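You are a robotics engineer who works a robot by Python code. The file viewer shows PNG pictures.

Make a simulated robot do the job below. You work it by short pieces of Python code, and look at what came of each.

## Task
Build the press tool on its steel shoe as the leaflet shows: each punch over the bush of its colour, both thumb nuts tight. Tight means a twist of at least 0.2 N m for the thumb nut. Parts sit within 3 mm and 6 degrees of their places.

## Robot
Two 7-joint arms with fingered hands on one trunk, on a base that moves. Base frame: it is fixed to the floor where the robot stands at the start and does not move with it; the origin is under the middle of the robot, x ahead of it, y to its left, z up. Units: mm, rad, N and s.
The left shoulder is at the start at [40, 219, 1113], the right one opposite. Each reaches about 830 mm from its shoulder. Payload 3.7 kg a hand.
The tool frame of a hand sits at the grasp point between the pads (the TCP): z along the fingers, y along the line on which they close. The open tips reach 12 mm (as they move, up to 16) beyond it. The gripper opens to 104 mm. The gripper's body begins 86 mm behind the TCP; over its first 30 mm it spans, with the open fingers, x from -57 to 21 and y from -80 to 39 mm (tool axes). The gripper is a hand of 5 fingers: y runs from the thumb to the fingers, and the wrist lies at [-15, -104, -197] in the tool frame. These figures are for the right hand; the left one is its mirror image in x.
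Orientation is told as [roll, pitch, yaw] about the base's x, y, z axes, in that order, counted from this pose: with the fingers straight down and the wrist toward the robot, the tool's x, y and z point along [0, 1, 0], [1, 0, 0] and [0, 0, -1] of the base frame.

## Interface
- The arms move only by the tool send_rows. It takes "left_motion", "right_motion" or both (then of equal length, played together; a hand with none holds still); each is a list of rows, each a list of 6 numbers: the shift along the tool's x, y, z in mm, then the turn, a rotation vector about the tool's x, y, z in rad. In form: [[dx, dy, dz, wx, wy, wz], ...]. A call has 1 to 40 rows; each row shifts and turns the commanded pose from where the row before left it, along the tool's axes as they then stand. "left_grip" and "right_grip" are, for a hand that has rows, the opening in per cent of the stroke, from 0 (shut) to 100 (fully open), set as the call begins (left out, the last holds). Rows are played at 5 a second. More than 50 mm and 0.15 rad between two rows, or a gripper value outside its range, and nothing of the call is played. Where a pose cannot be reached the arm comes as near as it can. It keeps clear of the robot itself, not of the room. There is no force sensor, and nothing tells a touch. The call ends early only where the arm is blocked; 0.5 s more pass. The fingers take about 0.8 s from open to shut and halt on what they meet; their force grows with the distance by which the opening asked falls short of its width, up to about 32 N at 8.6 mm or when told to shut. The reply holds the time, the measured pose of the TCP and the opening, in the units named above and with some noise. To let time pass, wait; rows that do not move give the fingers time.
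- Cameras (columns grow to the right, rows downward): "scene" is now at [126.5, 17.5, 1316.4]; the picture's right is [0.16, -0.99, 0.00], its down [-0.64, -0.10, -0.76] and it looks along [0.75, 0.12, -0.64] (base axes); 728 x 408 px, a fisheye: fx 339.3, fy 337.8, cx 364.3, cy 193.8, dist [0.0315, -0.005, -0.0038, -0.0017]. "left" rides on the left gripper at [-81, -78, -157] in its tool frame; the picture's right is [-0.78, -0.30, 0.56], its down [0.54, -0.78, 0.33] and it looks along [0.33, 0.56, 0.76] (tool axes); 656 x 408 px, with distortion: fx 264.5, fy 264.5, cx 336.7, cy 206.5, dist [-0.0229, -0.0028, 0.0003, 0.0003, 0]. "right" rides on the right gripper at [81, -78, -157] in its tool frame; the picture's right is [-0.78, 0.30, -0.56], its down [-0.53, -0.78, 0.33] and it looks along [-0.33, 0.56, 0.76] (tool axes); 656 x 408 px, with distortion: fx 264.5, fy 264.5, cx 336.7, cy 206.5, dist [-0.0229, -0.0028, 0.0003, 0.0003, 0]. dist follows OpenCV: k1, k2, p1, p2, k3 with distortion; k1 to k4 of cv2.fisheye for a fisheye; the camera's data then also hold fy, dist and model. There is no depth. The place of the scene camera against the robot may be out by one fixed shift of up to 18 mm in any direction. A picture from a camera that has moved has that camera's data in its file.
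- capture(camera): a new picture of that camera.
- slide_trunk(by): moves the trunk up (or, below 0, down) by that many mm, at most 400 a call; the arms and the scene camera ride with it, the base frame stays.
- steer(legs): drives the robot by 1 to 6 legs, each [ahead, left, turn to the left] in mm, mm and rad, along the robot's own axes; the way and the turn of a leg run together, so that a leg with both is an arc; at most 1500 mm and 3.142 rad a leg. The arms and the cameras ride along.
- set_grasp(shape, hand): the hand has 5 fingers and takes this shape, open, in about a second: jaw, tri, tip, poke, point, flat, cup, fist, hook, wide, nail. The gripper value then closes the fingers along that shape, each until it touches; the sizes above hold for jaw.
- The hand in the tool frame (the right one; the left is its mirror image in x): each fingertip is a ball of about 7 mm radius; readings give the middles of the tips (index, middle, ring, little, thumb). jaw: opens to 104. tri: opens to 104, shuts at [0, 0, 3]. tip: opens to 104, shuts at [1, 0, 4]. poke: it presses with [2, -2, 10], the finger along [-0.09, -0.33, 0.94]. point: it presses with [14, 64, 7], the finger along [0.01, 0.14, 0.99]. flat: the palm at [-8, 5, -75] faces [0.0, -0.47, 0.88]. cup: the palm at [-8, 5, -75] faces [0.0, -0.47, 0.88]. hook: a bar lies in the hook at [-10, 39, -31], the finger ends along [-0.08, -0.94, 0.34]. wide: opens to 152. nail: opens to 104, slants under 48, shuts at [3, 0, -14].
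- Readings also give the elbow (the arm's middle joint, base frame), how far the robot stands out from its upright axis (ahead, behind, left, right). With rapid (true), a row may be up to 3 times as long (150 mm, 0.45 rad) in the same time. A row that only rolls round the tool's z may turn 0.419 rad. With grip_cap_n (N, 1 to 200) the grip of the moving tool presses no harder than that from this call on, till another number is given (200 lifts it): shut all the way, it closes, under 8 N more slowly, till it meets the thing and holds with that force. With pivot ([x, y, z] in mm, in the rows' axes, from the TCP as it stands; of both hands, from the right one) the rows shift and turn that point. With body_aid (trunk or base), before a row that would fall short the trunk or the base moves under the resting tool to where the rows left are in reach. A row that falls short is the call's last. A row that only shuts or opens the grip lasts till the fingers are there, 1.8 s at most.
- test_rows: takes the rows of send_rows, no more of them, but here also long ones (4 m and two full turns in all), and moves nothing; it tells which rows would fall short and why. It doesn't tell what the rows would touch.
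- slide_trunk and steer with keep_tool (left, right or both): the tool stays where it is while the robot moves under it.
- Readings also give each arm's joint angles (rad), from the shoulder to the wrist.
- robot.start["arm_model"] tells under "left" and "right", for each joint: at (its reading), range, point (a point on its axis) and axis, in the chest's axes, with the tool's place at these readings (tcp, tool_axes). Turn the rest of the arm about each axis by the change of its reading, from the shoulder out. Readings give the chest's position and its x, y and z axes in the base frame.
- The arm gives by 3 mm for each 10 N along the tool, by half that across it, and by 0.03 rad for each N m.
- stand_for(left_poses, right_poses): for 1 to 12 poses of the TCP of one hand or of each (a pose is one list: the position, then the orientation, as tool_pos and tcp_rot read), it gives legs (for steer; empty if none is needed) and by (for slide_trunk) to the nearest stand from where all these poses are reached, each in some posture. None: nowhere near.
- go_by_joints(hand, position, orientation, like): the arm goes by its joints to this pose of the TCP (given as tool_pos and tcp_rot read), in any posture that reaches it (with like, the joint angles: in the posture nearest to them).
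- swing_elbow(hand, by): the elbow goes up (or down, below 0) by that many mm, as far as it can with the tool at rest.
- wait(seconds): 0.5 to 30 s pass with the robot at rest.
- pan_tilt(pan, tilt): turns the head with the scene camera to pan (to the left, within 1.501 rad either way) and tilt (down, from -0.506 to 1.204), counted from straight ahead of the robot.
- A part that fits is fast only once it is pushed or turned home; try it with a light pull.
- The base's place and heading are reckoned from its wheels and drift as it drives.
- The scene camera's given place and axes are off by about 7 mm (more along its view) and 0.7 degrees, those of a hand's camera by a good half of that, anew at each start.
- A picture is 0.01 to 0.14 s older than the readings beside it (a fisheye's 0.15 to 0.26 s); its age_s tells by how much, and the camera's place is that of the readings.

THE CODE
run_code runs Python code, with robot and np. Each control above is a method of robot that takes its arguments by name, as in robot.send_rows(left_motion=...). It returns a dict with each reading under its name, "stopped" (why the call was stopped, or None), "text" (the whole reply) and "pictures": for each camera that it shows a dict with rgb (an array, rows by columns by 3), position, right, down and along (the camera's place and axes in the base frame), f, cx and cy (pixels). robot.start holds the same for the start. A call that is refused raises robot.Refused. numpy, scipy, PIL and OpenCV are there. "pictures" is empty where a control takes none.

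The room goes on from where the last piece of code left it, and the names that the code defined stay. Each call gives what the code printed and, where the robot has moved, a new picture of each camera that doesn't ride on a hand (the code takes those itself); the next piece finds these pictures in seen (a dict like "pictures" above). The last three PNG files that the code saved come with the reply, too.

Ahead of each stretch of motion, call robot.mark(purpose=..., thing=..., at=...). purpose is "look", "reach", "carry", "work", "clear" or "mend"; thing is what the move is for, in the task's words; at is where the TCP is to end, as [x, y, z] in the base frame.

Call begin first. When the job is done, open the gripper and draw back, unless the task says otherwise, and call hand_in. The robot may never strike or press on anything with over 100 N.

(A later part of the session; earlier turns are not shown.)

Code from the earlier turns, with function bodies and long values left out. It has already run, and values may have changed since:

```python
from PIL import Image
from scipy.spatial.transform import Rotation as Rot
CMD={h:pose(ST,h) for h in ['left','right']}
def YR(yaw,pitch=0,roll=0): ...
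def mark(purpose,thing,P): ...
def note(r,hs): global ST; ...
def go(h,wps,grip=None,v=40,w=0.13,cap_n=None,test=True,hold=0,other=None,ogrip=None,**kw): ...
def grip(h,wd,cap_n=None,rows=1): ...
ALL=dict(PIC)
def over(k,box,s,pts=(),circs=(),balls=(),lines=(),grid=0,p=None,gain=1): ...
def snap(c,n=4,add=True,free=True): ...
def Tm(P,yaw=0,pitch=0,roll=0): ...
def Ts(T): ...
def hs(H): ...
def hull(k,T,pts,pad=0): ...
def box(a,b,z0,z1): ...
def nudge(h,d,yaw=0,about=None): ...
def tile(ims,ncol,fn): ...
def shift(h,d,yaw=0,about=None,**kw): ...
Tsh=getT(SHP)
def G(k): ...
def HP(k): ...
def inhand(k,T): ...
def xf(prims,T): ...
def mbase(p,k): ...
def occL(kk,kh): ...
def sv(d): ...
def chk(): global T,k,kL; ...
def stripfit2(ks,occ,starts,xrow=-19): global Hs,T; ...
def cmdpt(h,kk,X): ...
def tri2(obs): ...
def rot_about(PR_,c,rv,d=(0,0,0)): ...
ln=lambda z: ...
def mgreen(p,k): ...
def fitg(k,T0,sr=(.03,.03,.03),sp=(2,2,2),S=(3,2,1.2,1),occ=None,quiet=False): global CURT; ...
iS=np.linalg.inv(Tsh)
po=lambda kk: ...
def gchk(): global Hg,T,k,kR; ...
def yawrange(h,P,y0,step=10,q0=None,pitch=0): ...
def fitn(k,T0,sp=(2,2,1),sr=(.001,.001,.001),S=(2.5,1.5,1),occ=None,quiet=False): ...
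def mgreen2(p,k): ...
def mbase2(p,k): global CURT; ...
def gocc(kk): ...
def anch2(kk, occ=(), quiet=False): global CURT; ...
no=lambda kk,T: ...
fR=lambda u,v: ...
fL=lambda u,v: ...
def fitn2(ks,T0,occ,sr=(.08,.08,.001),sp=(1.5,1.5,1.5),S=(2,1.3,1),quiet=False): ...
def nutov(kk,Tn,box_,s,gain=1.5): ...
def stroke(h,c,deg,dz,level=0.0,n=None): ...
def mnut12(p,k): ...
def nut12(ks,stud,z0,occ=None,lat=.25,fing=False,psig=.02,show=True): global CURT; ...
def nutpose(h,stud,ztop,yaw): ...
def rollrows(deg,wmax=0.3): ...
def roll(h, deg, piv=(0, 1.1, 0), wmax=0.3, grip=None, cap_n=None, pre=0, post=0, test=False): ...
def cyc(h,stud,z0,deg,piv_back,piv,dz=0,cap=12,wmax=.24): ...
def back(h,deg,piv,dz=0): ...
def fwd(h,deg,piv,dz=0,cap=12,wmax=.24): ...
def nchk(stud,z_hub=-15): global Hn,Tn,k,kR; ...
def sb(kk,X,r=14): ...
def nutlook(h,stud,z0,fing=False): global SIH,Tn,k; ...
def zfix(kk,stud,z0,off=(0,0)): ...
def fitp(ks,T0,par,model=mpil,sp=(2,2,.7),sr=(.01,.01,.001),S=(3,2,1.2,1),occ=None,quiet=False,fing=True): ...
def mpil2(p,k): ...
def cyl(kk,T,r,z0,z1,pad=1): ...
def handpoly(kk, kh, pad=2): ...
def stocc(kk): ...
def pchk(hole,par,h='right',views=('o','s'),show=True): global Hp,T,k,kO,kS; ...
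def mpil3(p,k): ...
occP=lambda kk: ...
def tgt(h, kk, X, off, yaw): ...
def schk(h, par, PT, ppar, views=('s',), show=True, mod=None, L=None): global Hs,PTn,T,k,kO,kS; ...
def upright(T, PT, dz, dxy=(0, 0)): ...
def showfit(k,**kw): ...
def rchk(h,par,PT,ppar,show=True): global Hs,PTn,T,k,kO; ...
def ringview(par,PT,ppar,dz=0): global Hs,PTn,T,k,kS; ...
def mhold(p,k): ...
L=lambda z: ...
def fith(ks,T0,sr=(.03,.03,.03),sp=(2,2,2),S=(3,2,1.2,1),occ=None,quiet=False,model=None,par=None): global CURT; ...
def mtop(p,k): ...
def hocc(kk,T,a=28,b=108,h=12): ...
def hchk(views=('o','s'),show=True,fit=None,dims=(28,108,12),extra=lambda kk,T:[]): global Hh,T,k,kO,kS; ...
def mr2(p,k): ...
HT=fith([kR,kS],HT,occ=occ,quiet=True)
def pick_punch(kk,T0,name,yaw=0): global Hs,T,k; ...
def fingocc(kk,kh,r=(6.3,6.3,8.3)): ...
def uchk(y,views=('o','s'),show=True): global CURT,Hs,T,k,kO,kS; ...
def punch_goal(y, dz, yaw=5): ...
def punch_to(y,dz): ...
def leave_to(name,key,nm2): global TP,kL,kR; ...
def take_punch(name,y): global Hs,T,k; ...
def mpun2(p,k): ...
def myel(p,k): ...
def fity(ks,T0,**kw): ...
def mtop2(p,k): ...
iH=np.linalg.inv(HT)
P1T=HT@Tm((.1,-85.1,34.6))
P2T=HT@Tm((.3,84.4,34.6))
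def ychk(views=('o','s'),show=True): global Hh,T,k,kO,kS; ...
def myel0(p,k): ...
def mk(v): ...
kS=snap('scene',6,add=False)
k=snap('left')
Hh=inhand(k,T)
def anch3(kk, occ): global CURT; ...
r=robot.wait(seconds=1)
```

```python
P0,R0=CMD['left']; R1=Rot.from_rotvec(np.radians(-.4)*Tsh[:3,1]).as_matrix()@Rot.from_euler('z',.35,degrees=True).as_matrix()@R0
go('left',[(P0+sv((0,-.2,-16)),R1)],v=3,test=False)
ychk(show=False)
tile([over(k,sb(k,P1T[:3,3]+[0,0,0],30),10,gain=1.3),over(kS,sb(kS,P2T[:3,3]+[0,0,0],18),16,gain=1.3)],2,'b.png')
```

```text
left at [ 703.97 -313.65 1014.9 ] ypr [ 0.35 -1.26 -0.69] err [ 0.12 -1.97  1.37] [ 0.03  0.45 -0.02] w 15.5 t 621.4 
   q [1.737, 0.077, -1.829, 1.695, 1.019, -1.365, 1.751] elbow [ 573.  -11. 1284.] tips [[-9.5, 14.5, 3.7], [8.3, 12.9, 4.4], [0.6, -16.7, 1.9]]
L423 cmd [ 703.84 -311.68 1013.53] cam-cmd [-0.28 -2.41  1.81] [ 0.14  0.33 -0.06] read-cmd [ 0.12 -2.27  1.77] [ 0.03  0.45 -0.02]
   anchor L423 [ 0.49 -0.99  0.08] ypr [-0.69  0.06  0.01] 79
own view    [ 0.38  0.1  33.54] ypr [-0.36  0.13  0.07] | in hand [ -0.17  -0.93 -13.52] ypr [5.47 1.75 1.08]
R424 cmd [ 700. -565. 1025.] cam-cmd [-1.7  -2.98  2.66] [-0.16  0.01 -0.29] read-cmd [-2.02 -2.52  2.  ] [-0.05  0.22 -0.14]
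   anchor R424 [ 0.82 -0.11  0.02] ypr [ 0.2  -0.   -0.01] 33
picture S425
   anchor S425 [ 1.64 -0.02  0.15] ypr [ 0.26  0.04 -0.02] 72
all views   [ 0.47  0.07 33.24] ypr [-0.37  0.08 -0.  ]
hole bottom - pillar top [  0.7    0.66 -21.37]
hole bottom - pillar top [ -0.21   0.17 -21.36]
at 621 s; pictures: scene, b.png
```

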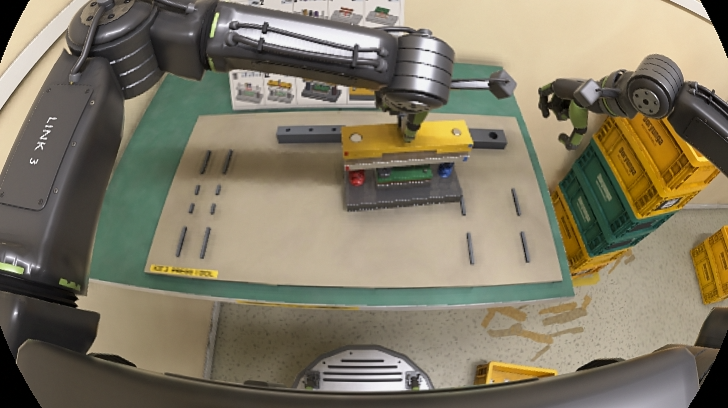

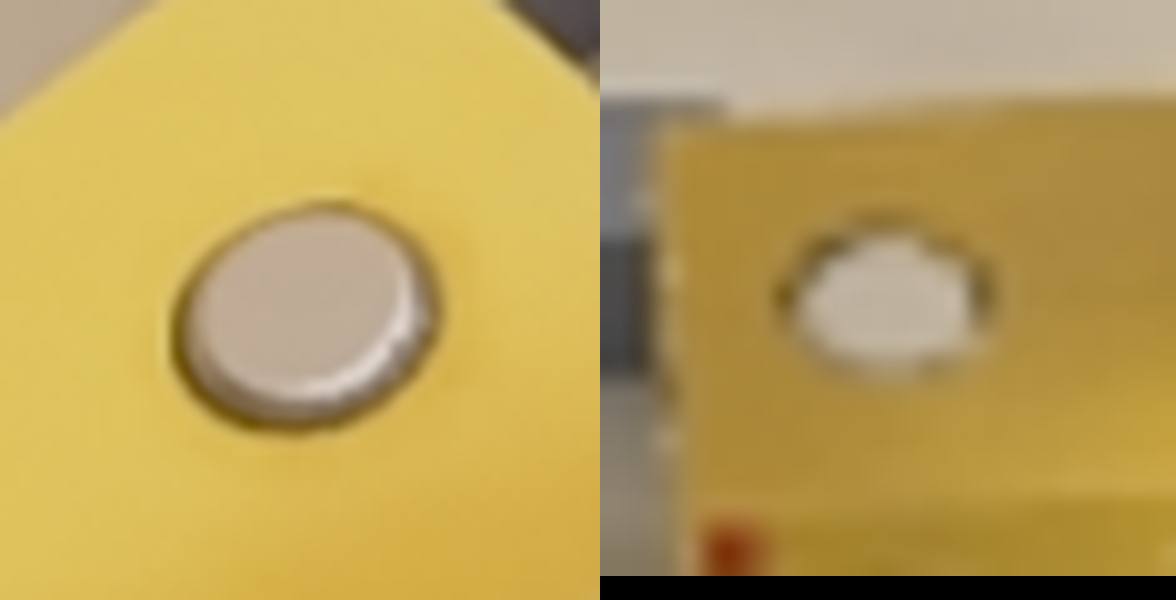

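```python
shift('left',sv((-.3,0,-16)),v=3)
k=snap('left'); T=fity([k],HP(k)@Hh,S=(5,3,1.5,1),sr=(.04,.04,.03),quiet=True); Hh=inhand(k,T); print(hs(Hh),Ts(iH@T))
kO=snap('right'); kS=snap('scene',6,add=False)
tile([over(kO,(0,0,260,220),3,gain=1.),over(kS,(330,105,485,220),6,gain=1.1)],2,'b.png')
```

```text
left at [ 703.78 -314.11 1001.2 ] ypr [ 0.29 -1.49 -0.69] err [ 0.23 -2.4   3.67] [ 0.03  0.22 -0.08] w 16.2 t 623.0 
   q [1.709, 0.072, -1.845, 1.689, 0.988, -1.356, 1.768] elbow [ 575.  -13. 1276.] tips [[-8.8, 14.5, 3.1], [8.3, 12.9, 4.4], [0.0, -16.5, 1.5]]
   wanted [ -0.3   -0.03 -16.  ] read [ -0.19  -0.46 -13.7 ]
L426 cmd [ 703.55 -311.71  997.53] cam-cmd [-0.11 -3.79  3.79] [0.   0.2  0.03] read-cmd [ 0.23 -2.7   4.07] [ 0.03  0.22 -0.08]
[ -0.31  -0.95 -13.25] ypr [5.42 1.26 0.91] [-1.21 -0.32 18.83] ypr [-0.06 -0.38 -0.24]
R427 cmd [ 700. -565. 1025.] cam-cmd [-2.25 -2.74  3.02] [-0.17 -0.03 -0.29] read-cmd [-2.1 -2.7  2.2] [-0.05  0.22 -0.14]
picture S428
at 623 s; pictures: scene, b.png
```

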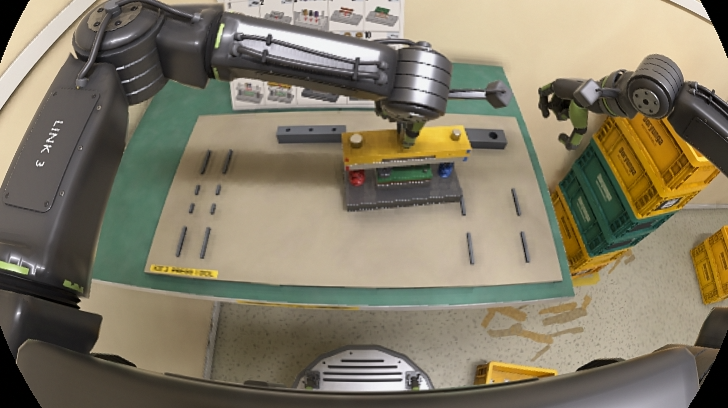

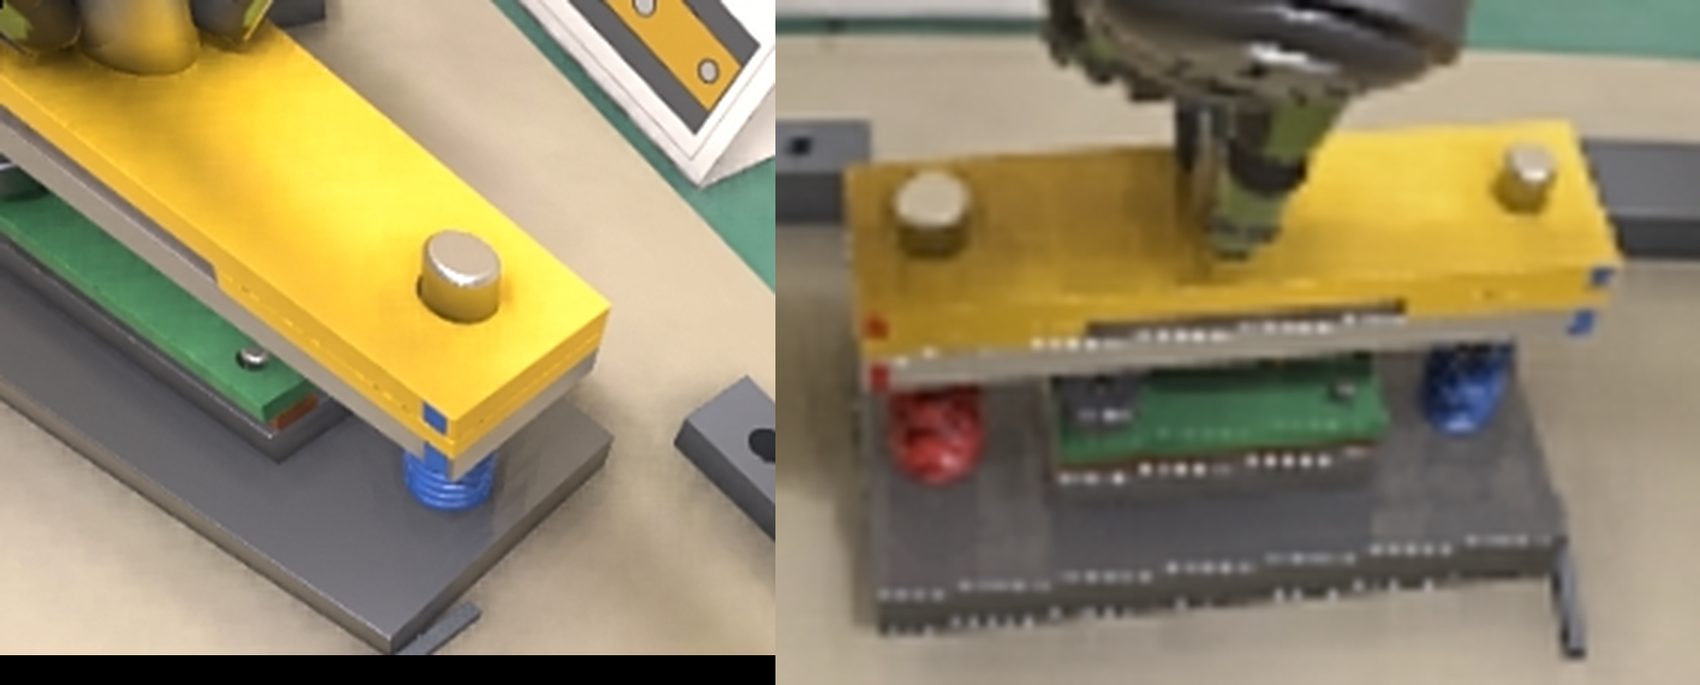

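```python
P0,R0=CMD['left']; PF=np.array([690,10,1020.])
mark('clear','yellow top plate',PF)
grip('left',48,rows=1)
go('left',[(P0+[0,0,30],R0),(P0+[0,6,58],R0),((700,-200,1062),YR(-20)),((692,-60,1040),YR(-48)),(PF,YR(-60))],v=32)
kL=snap('left'); kR=snap('right'); kS=snap('scene',8,add=False)
tile([Image.fromarray(ALL[x]['rgb']).resize((984,612)) for x in (kL,kR)],1,'a.png')
```

```text
left at [ 703.43 -313.65  998.7 ] ypr [ 0.29 -1.38 -0.63] err [-0.12 -1.94  1.17] [ 0.09  0.33 -0.08] w 47.9 t 624.4 
   q [1.703, 0.07, -1.847, 1.686, 0.984, -1.354, 1.768] elbow [ 573.  -13. 1274.] tips [[-8.9, 30.4, 4.4], [9.0, 30.4, 3.4], [0.0, -32.1, 2.6]]
left at [ 690.53    9.73 1022.5 ] ypr [-60.27  -0.11  -0.11] err [ 0.53 -0.27  2.5 ] [-0.16  0.04 -0.27] w 47.5 t 627.6 
   q [1.695, 1.155, -1.78, 1.808, 1.911, -0.881, -0.536] elbow [ 404.  266. 1248.] tips [[-8.9, 30.4, 4.4], [9.0, 30.4, 3.4], [0.0, -32.1, 2.6]]
L429 cmd [ 690.   10. 1020.] cam-cmd [-0.85 -2.42  1.79] [-0.2   0.   -0.22] read-cmd [ 0.53 -0.57  2.9 ] [-0.16  0.04 -0.27]
R430 cmd [ 700. -565. 1025.] cam-cmd [-2.65 -1.61  2.  ] [-0.12  0.15 -0.3 ] read-cmd [-1.43 -1.03  2.8 ] [-0.16  0.2  -0.14]
picture S431
at 628 s; pictures: scene, a.png
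```

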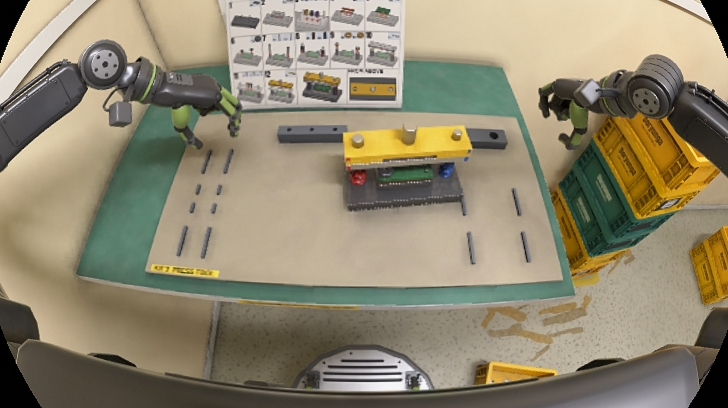

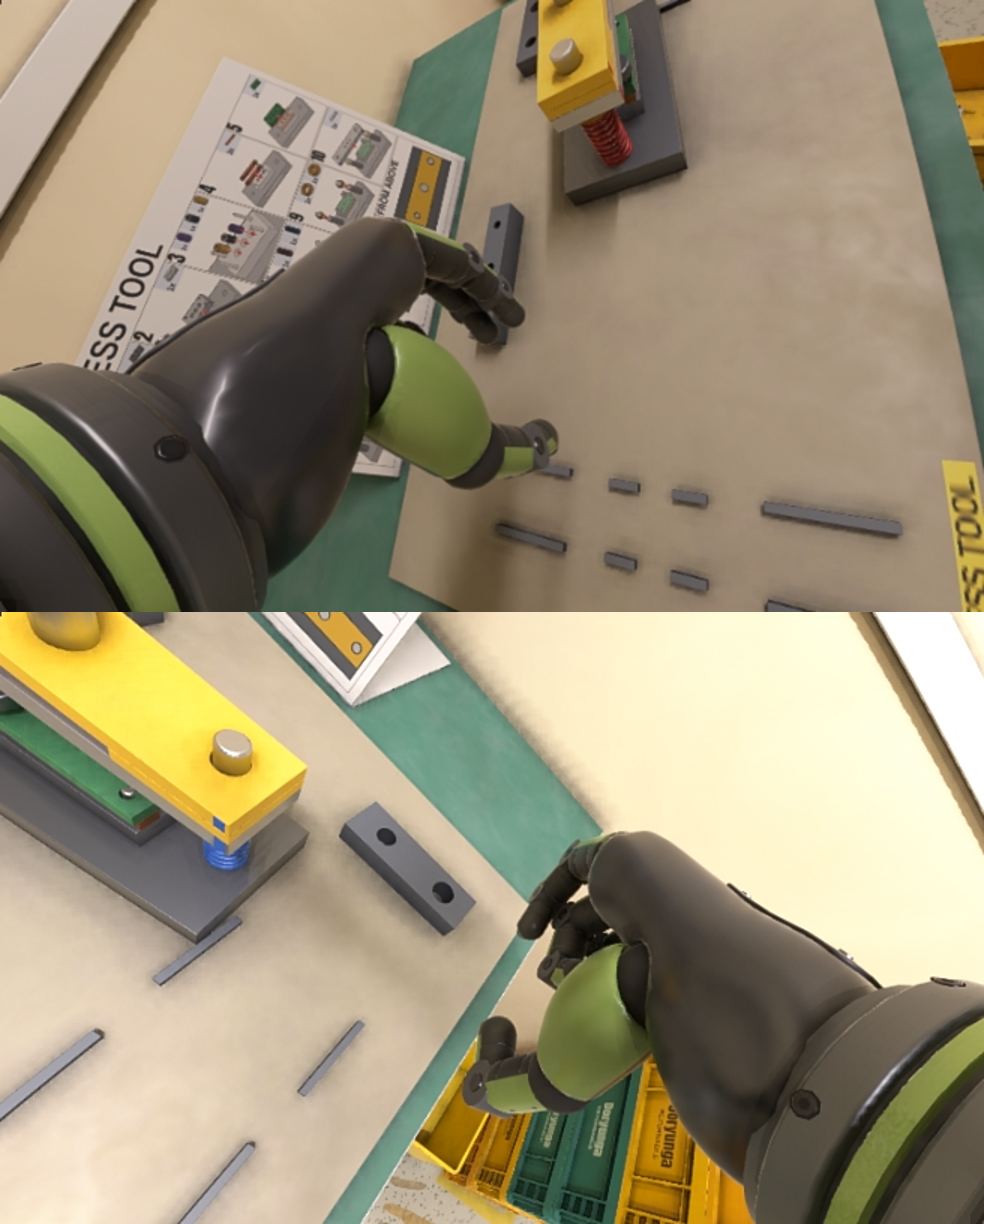

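```python
YF=HT@Tm((0,0,20)); yo=lambda kk:[hull(kk,YF,box(29,109,1,-35),1),cyl(kk,YF,13,0,33)]
for kk in (kL,kR,kS): anch2(kk,yo(kk)+stocc(kk),quiet=True)
occ={kk:[cyl(kk,P1T,9,1,-16),cyl(kk,P2T,11,1,-16)] for kk in (kL,kR,kS)}
YF=fity([kL,kR,kS],YF,occ=occ,S=(4,2.5,1.5,1),quiet=True); print('top plate in shoe frame',Ts(iS@YF))
ims=[over(kL,(335,0,470,140),5,gain=1.4),over(kS,(265,105,515,220),4,gain=1.1)]
ss=[x for x in ALL if x[0]=='S' and x[1:].isdigit()]; ss.sort(key=lambda x:int(x[1:])); print(ss[:25])
pick=[x for x in ss if 40<int(x[1:])<125][-1]
ims.append(over(pick,(350,140,460,200),7,gain=1.2)); ims.append(over('S385',(350,125,460,185),7,gain=1.1))
ims.append(over('S318',(265,105,515,220),4,gain=1.1))
tile(ims,2,'a.png')
```

```text
top plate in shoe frame [  0.51  -1.14 103.89] ypr [-0.76 -0.22 -0.13]
['S0', 'S2', 'S4', 'S8', 'S18', 'S49', 'S57', 'S60', 'S63', 'S66', 'S69', 'S72', 'S75', 'S78', 'S82', 'S88', 'S107', 'S112', 'S117', 'S142', 'S193', 'S199', 'S235', 'S238', 'S241']
at 628 s; pictures: a.png
```

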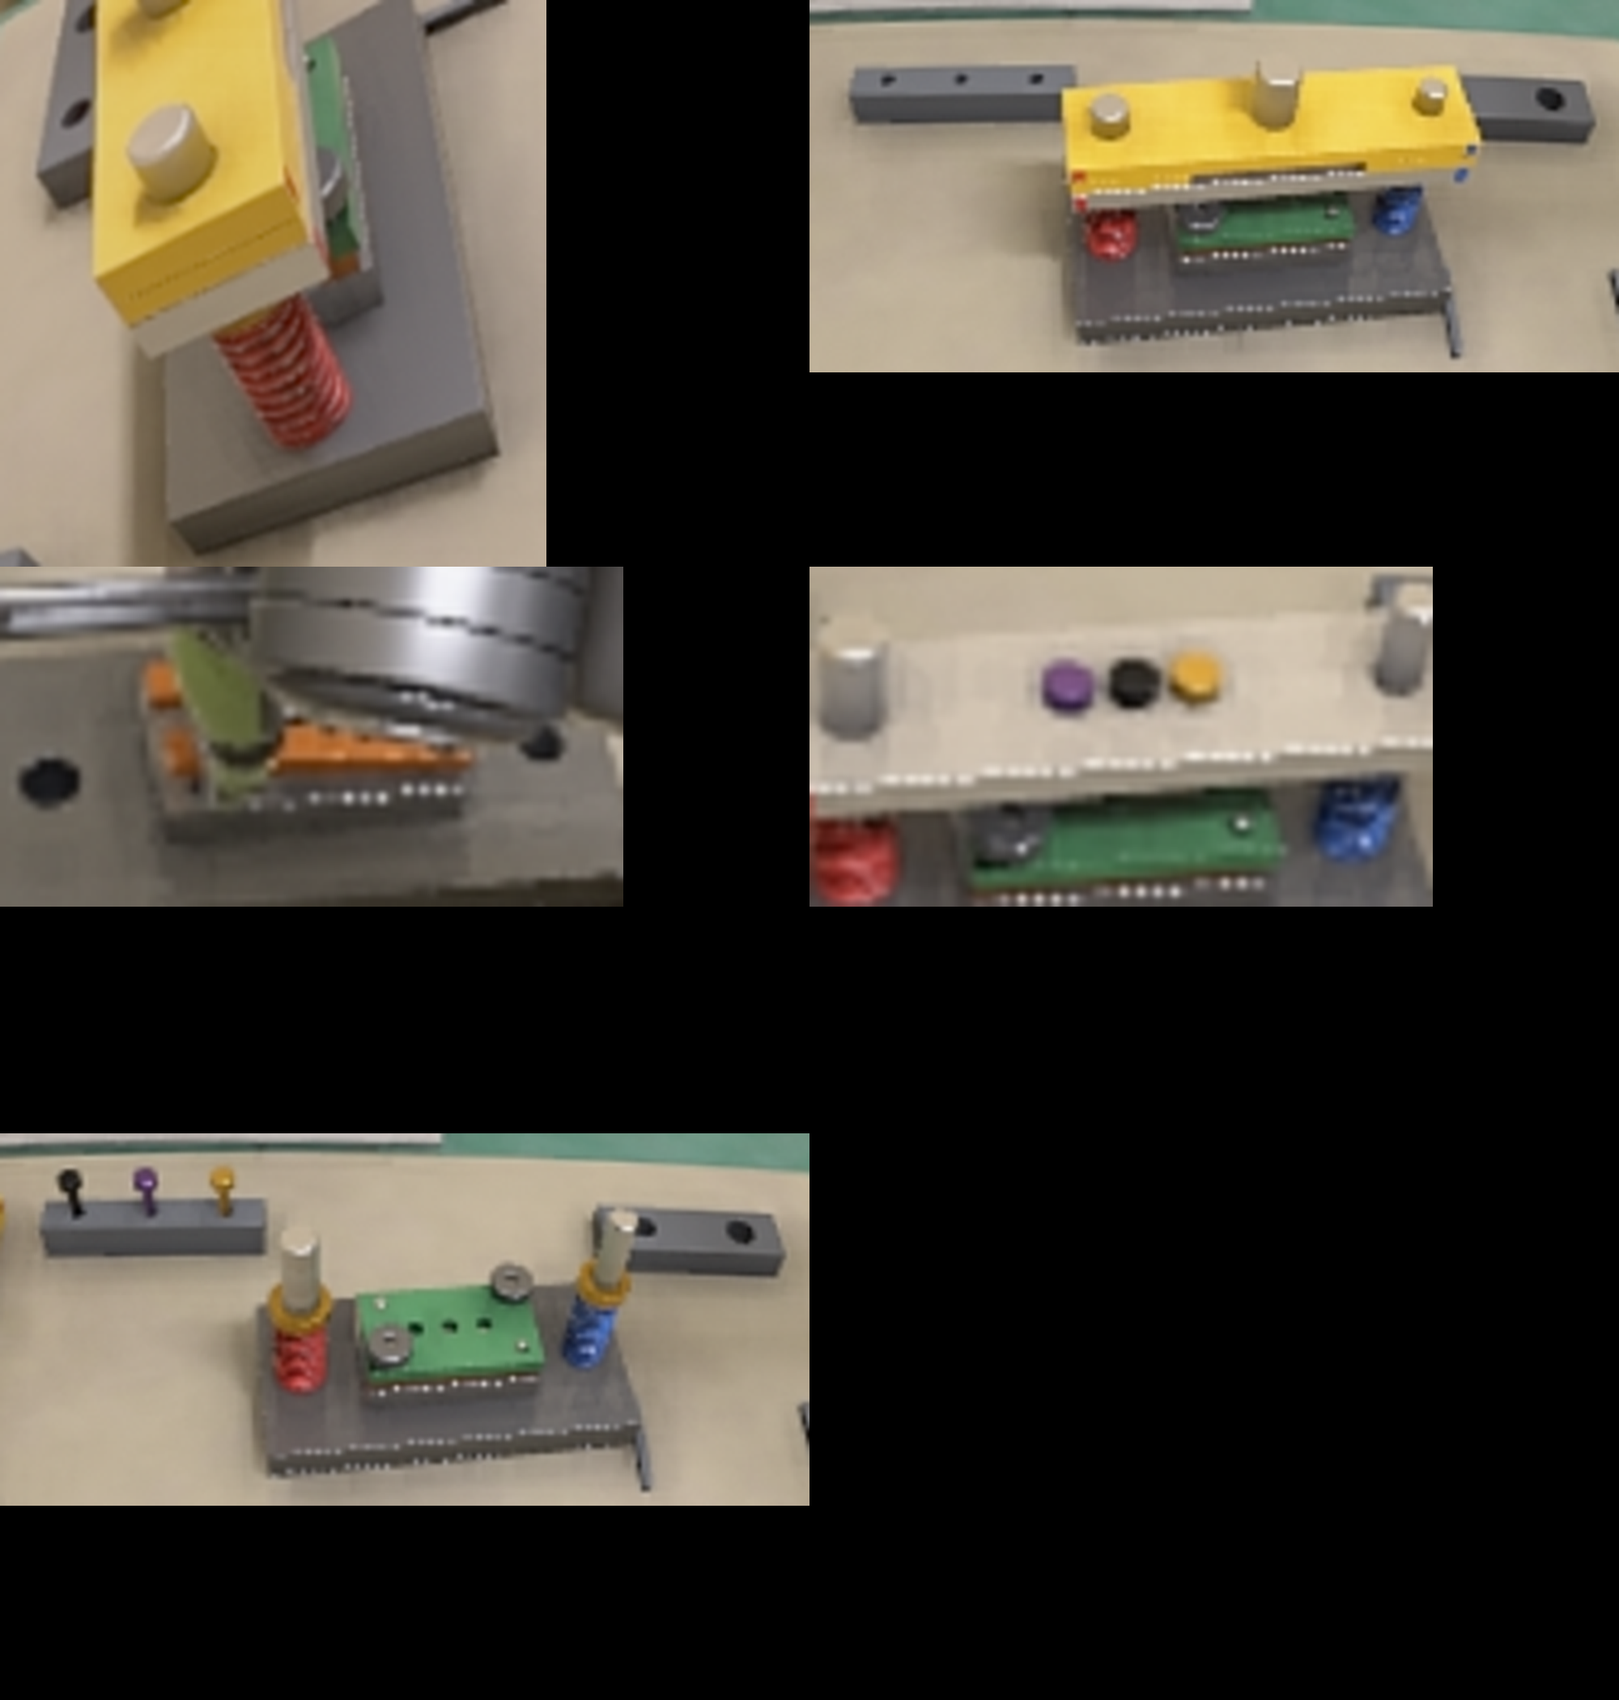

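```python
tile([over('S49',(350,140,460,200),7,gain=1.2),over('S385',(350,125,460,185),7,gain=1.1)],2,'a.png')
```

```text
at 628 s; pictures: a.png
```

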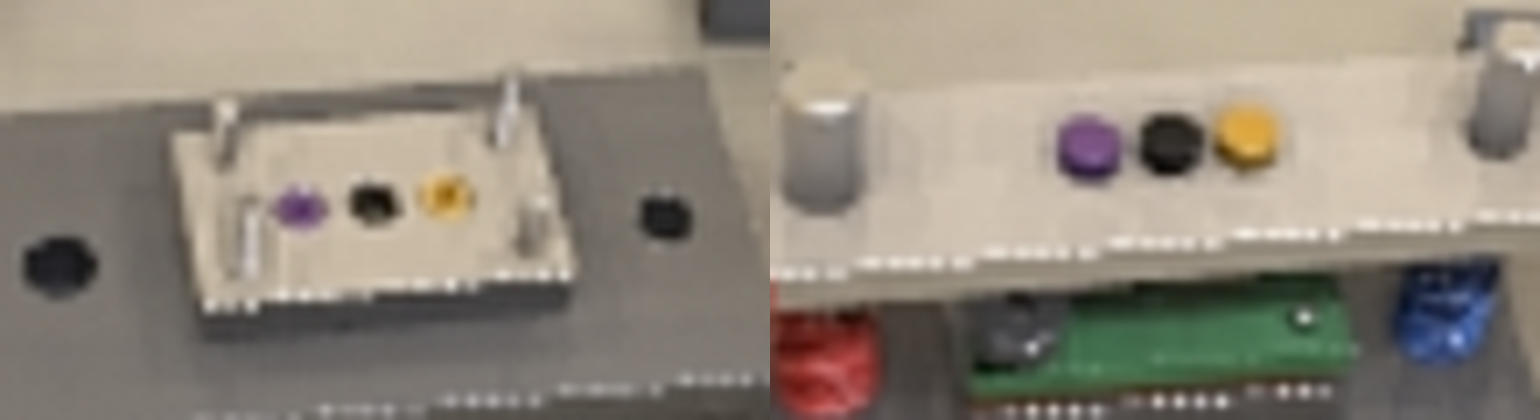

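Request:
hand_in()

```text
Handed in.
```

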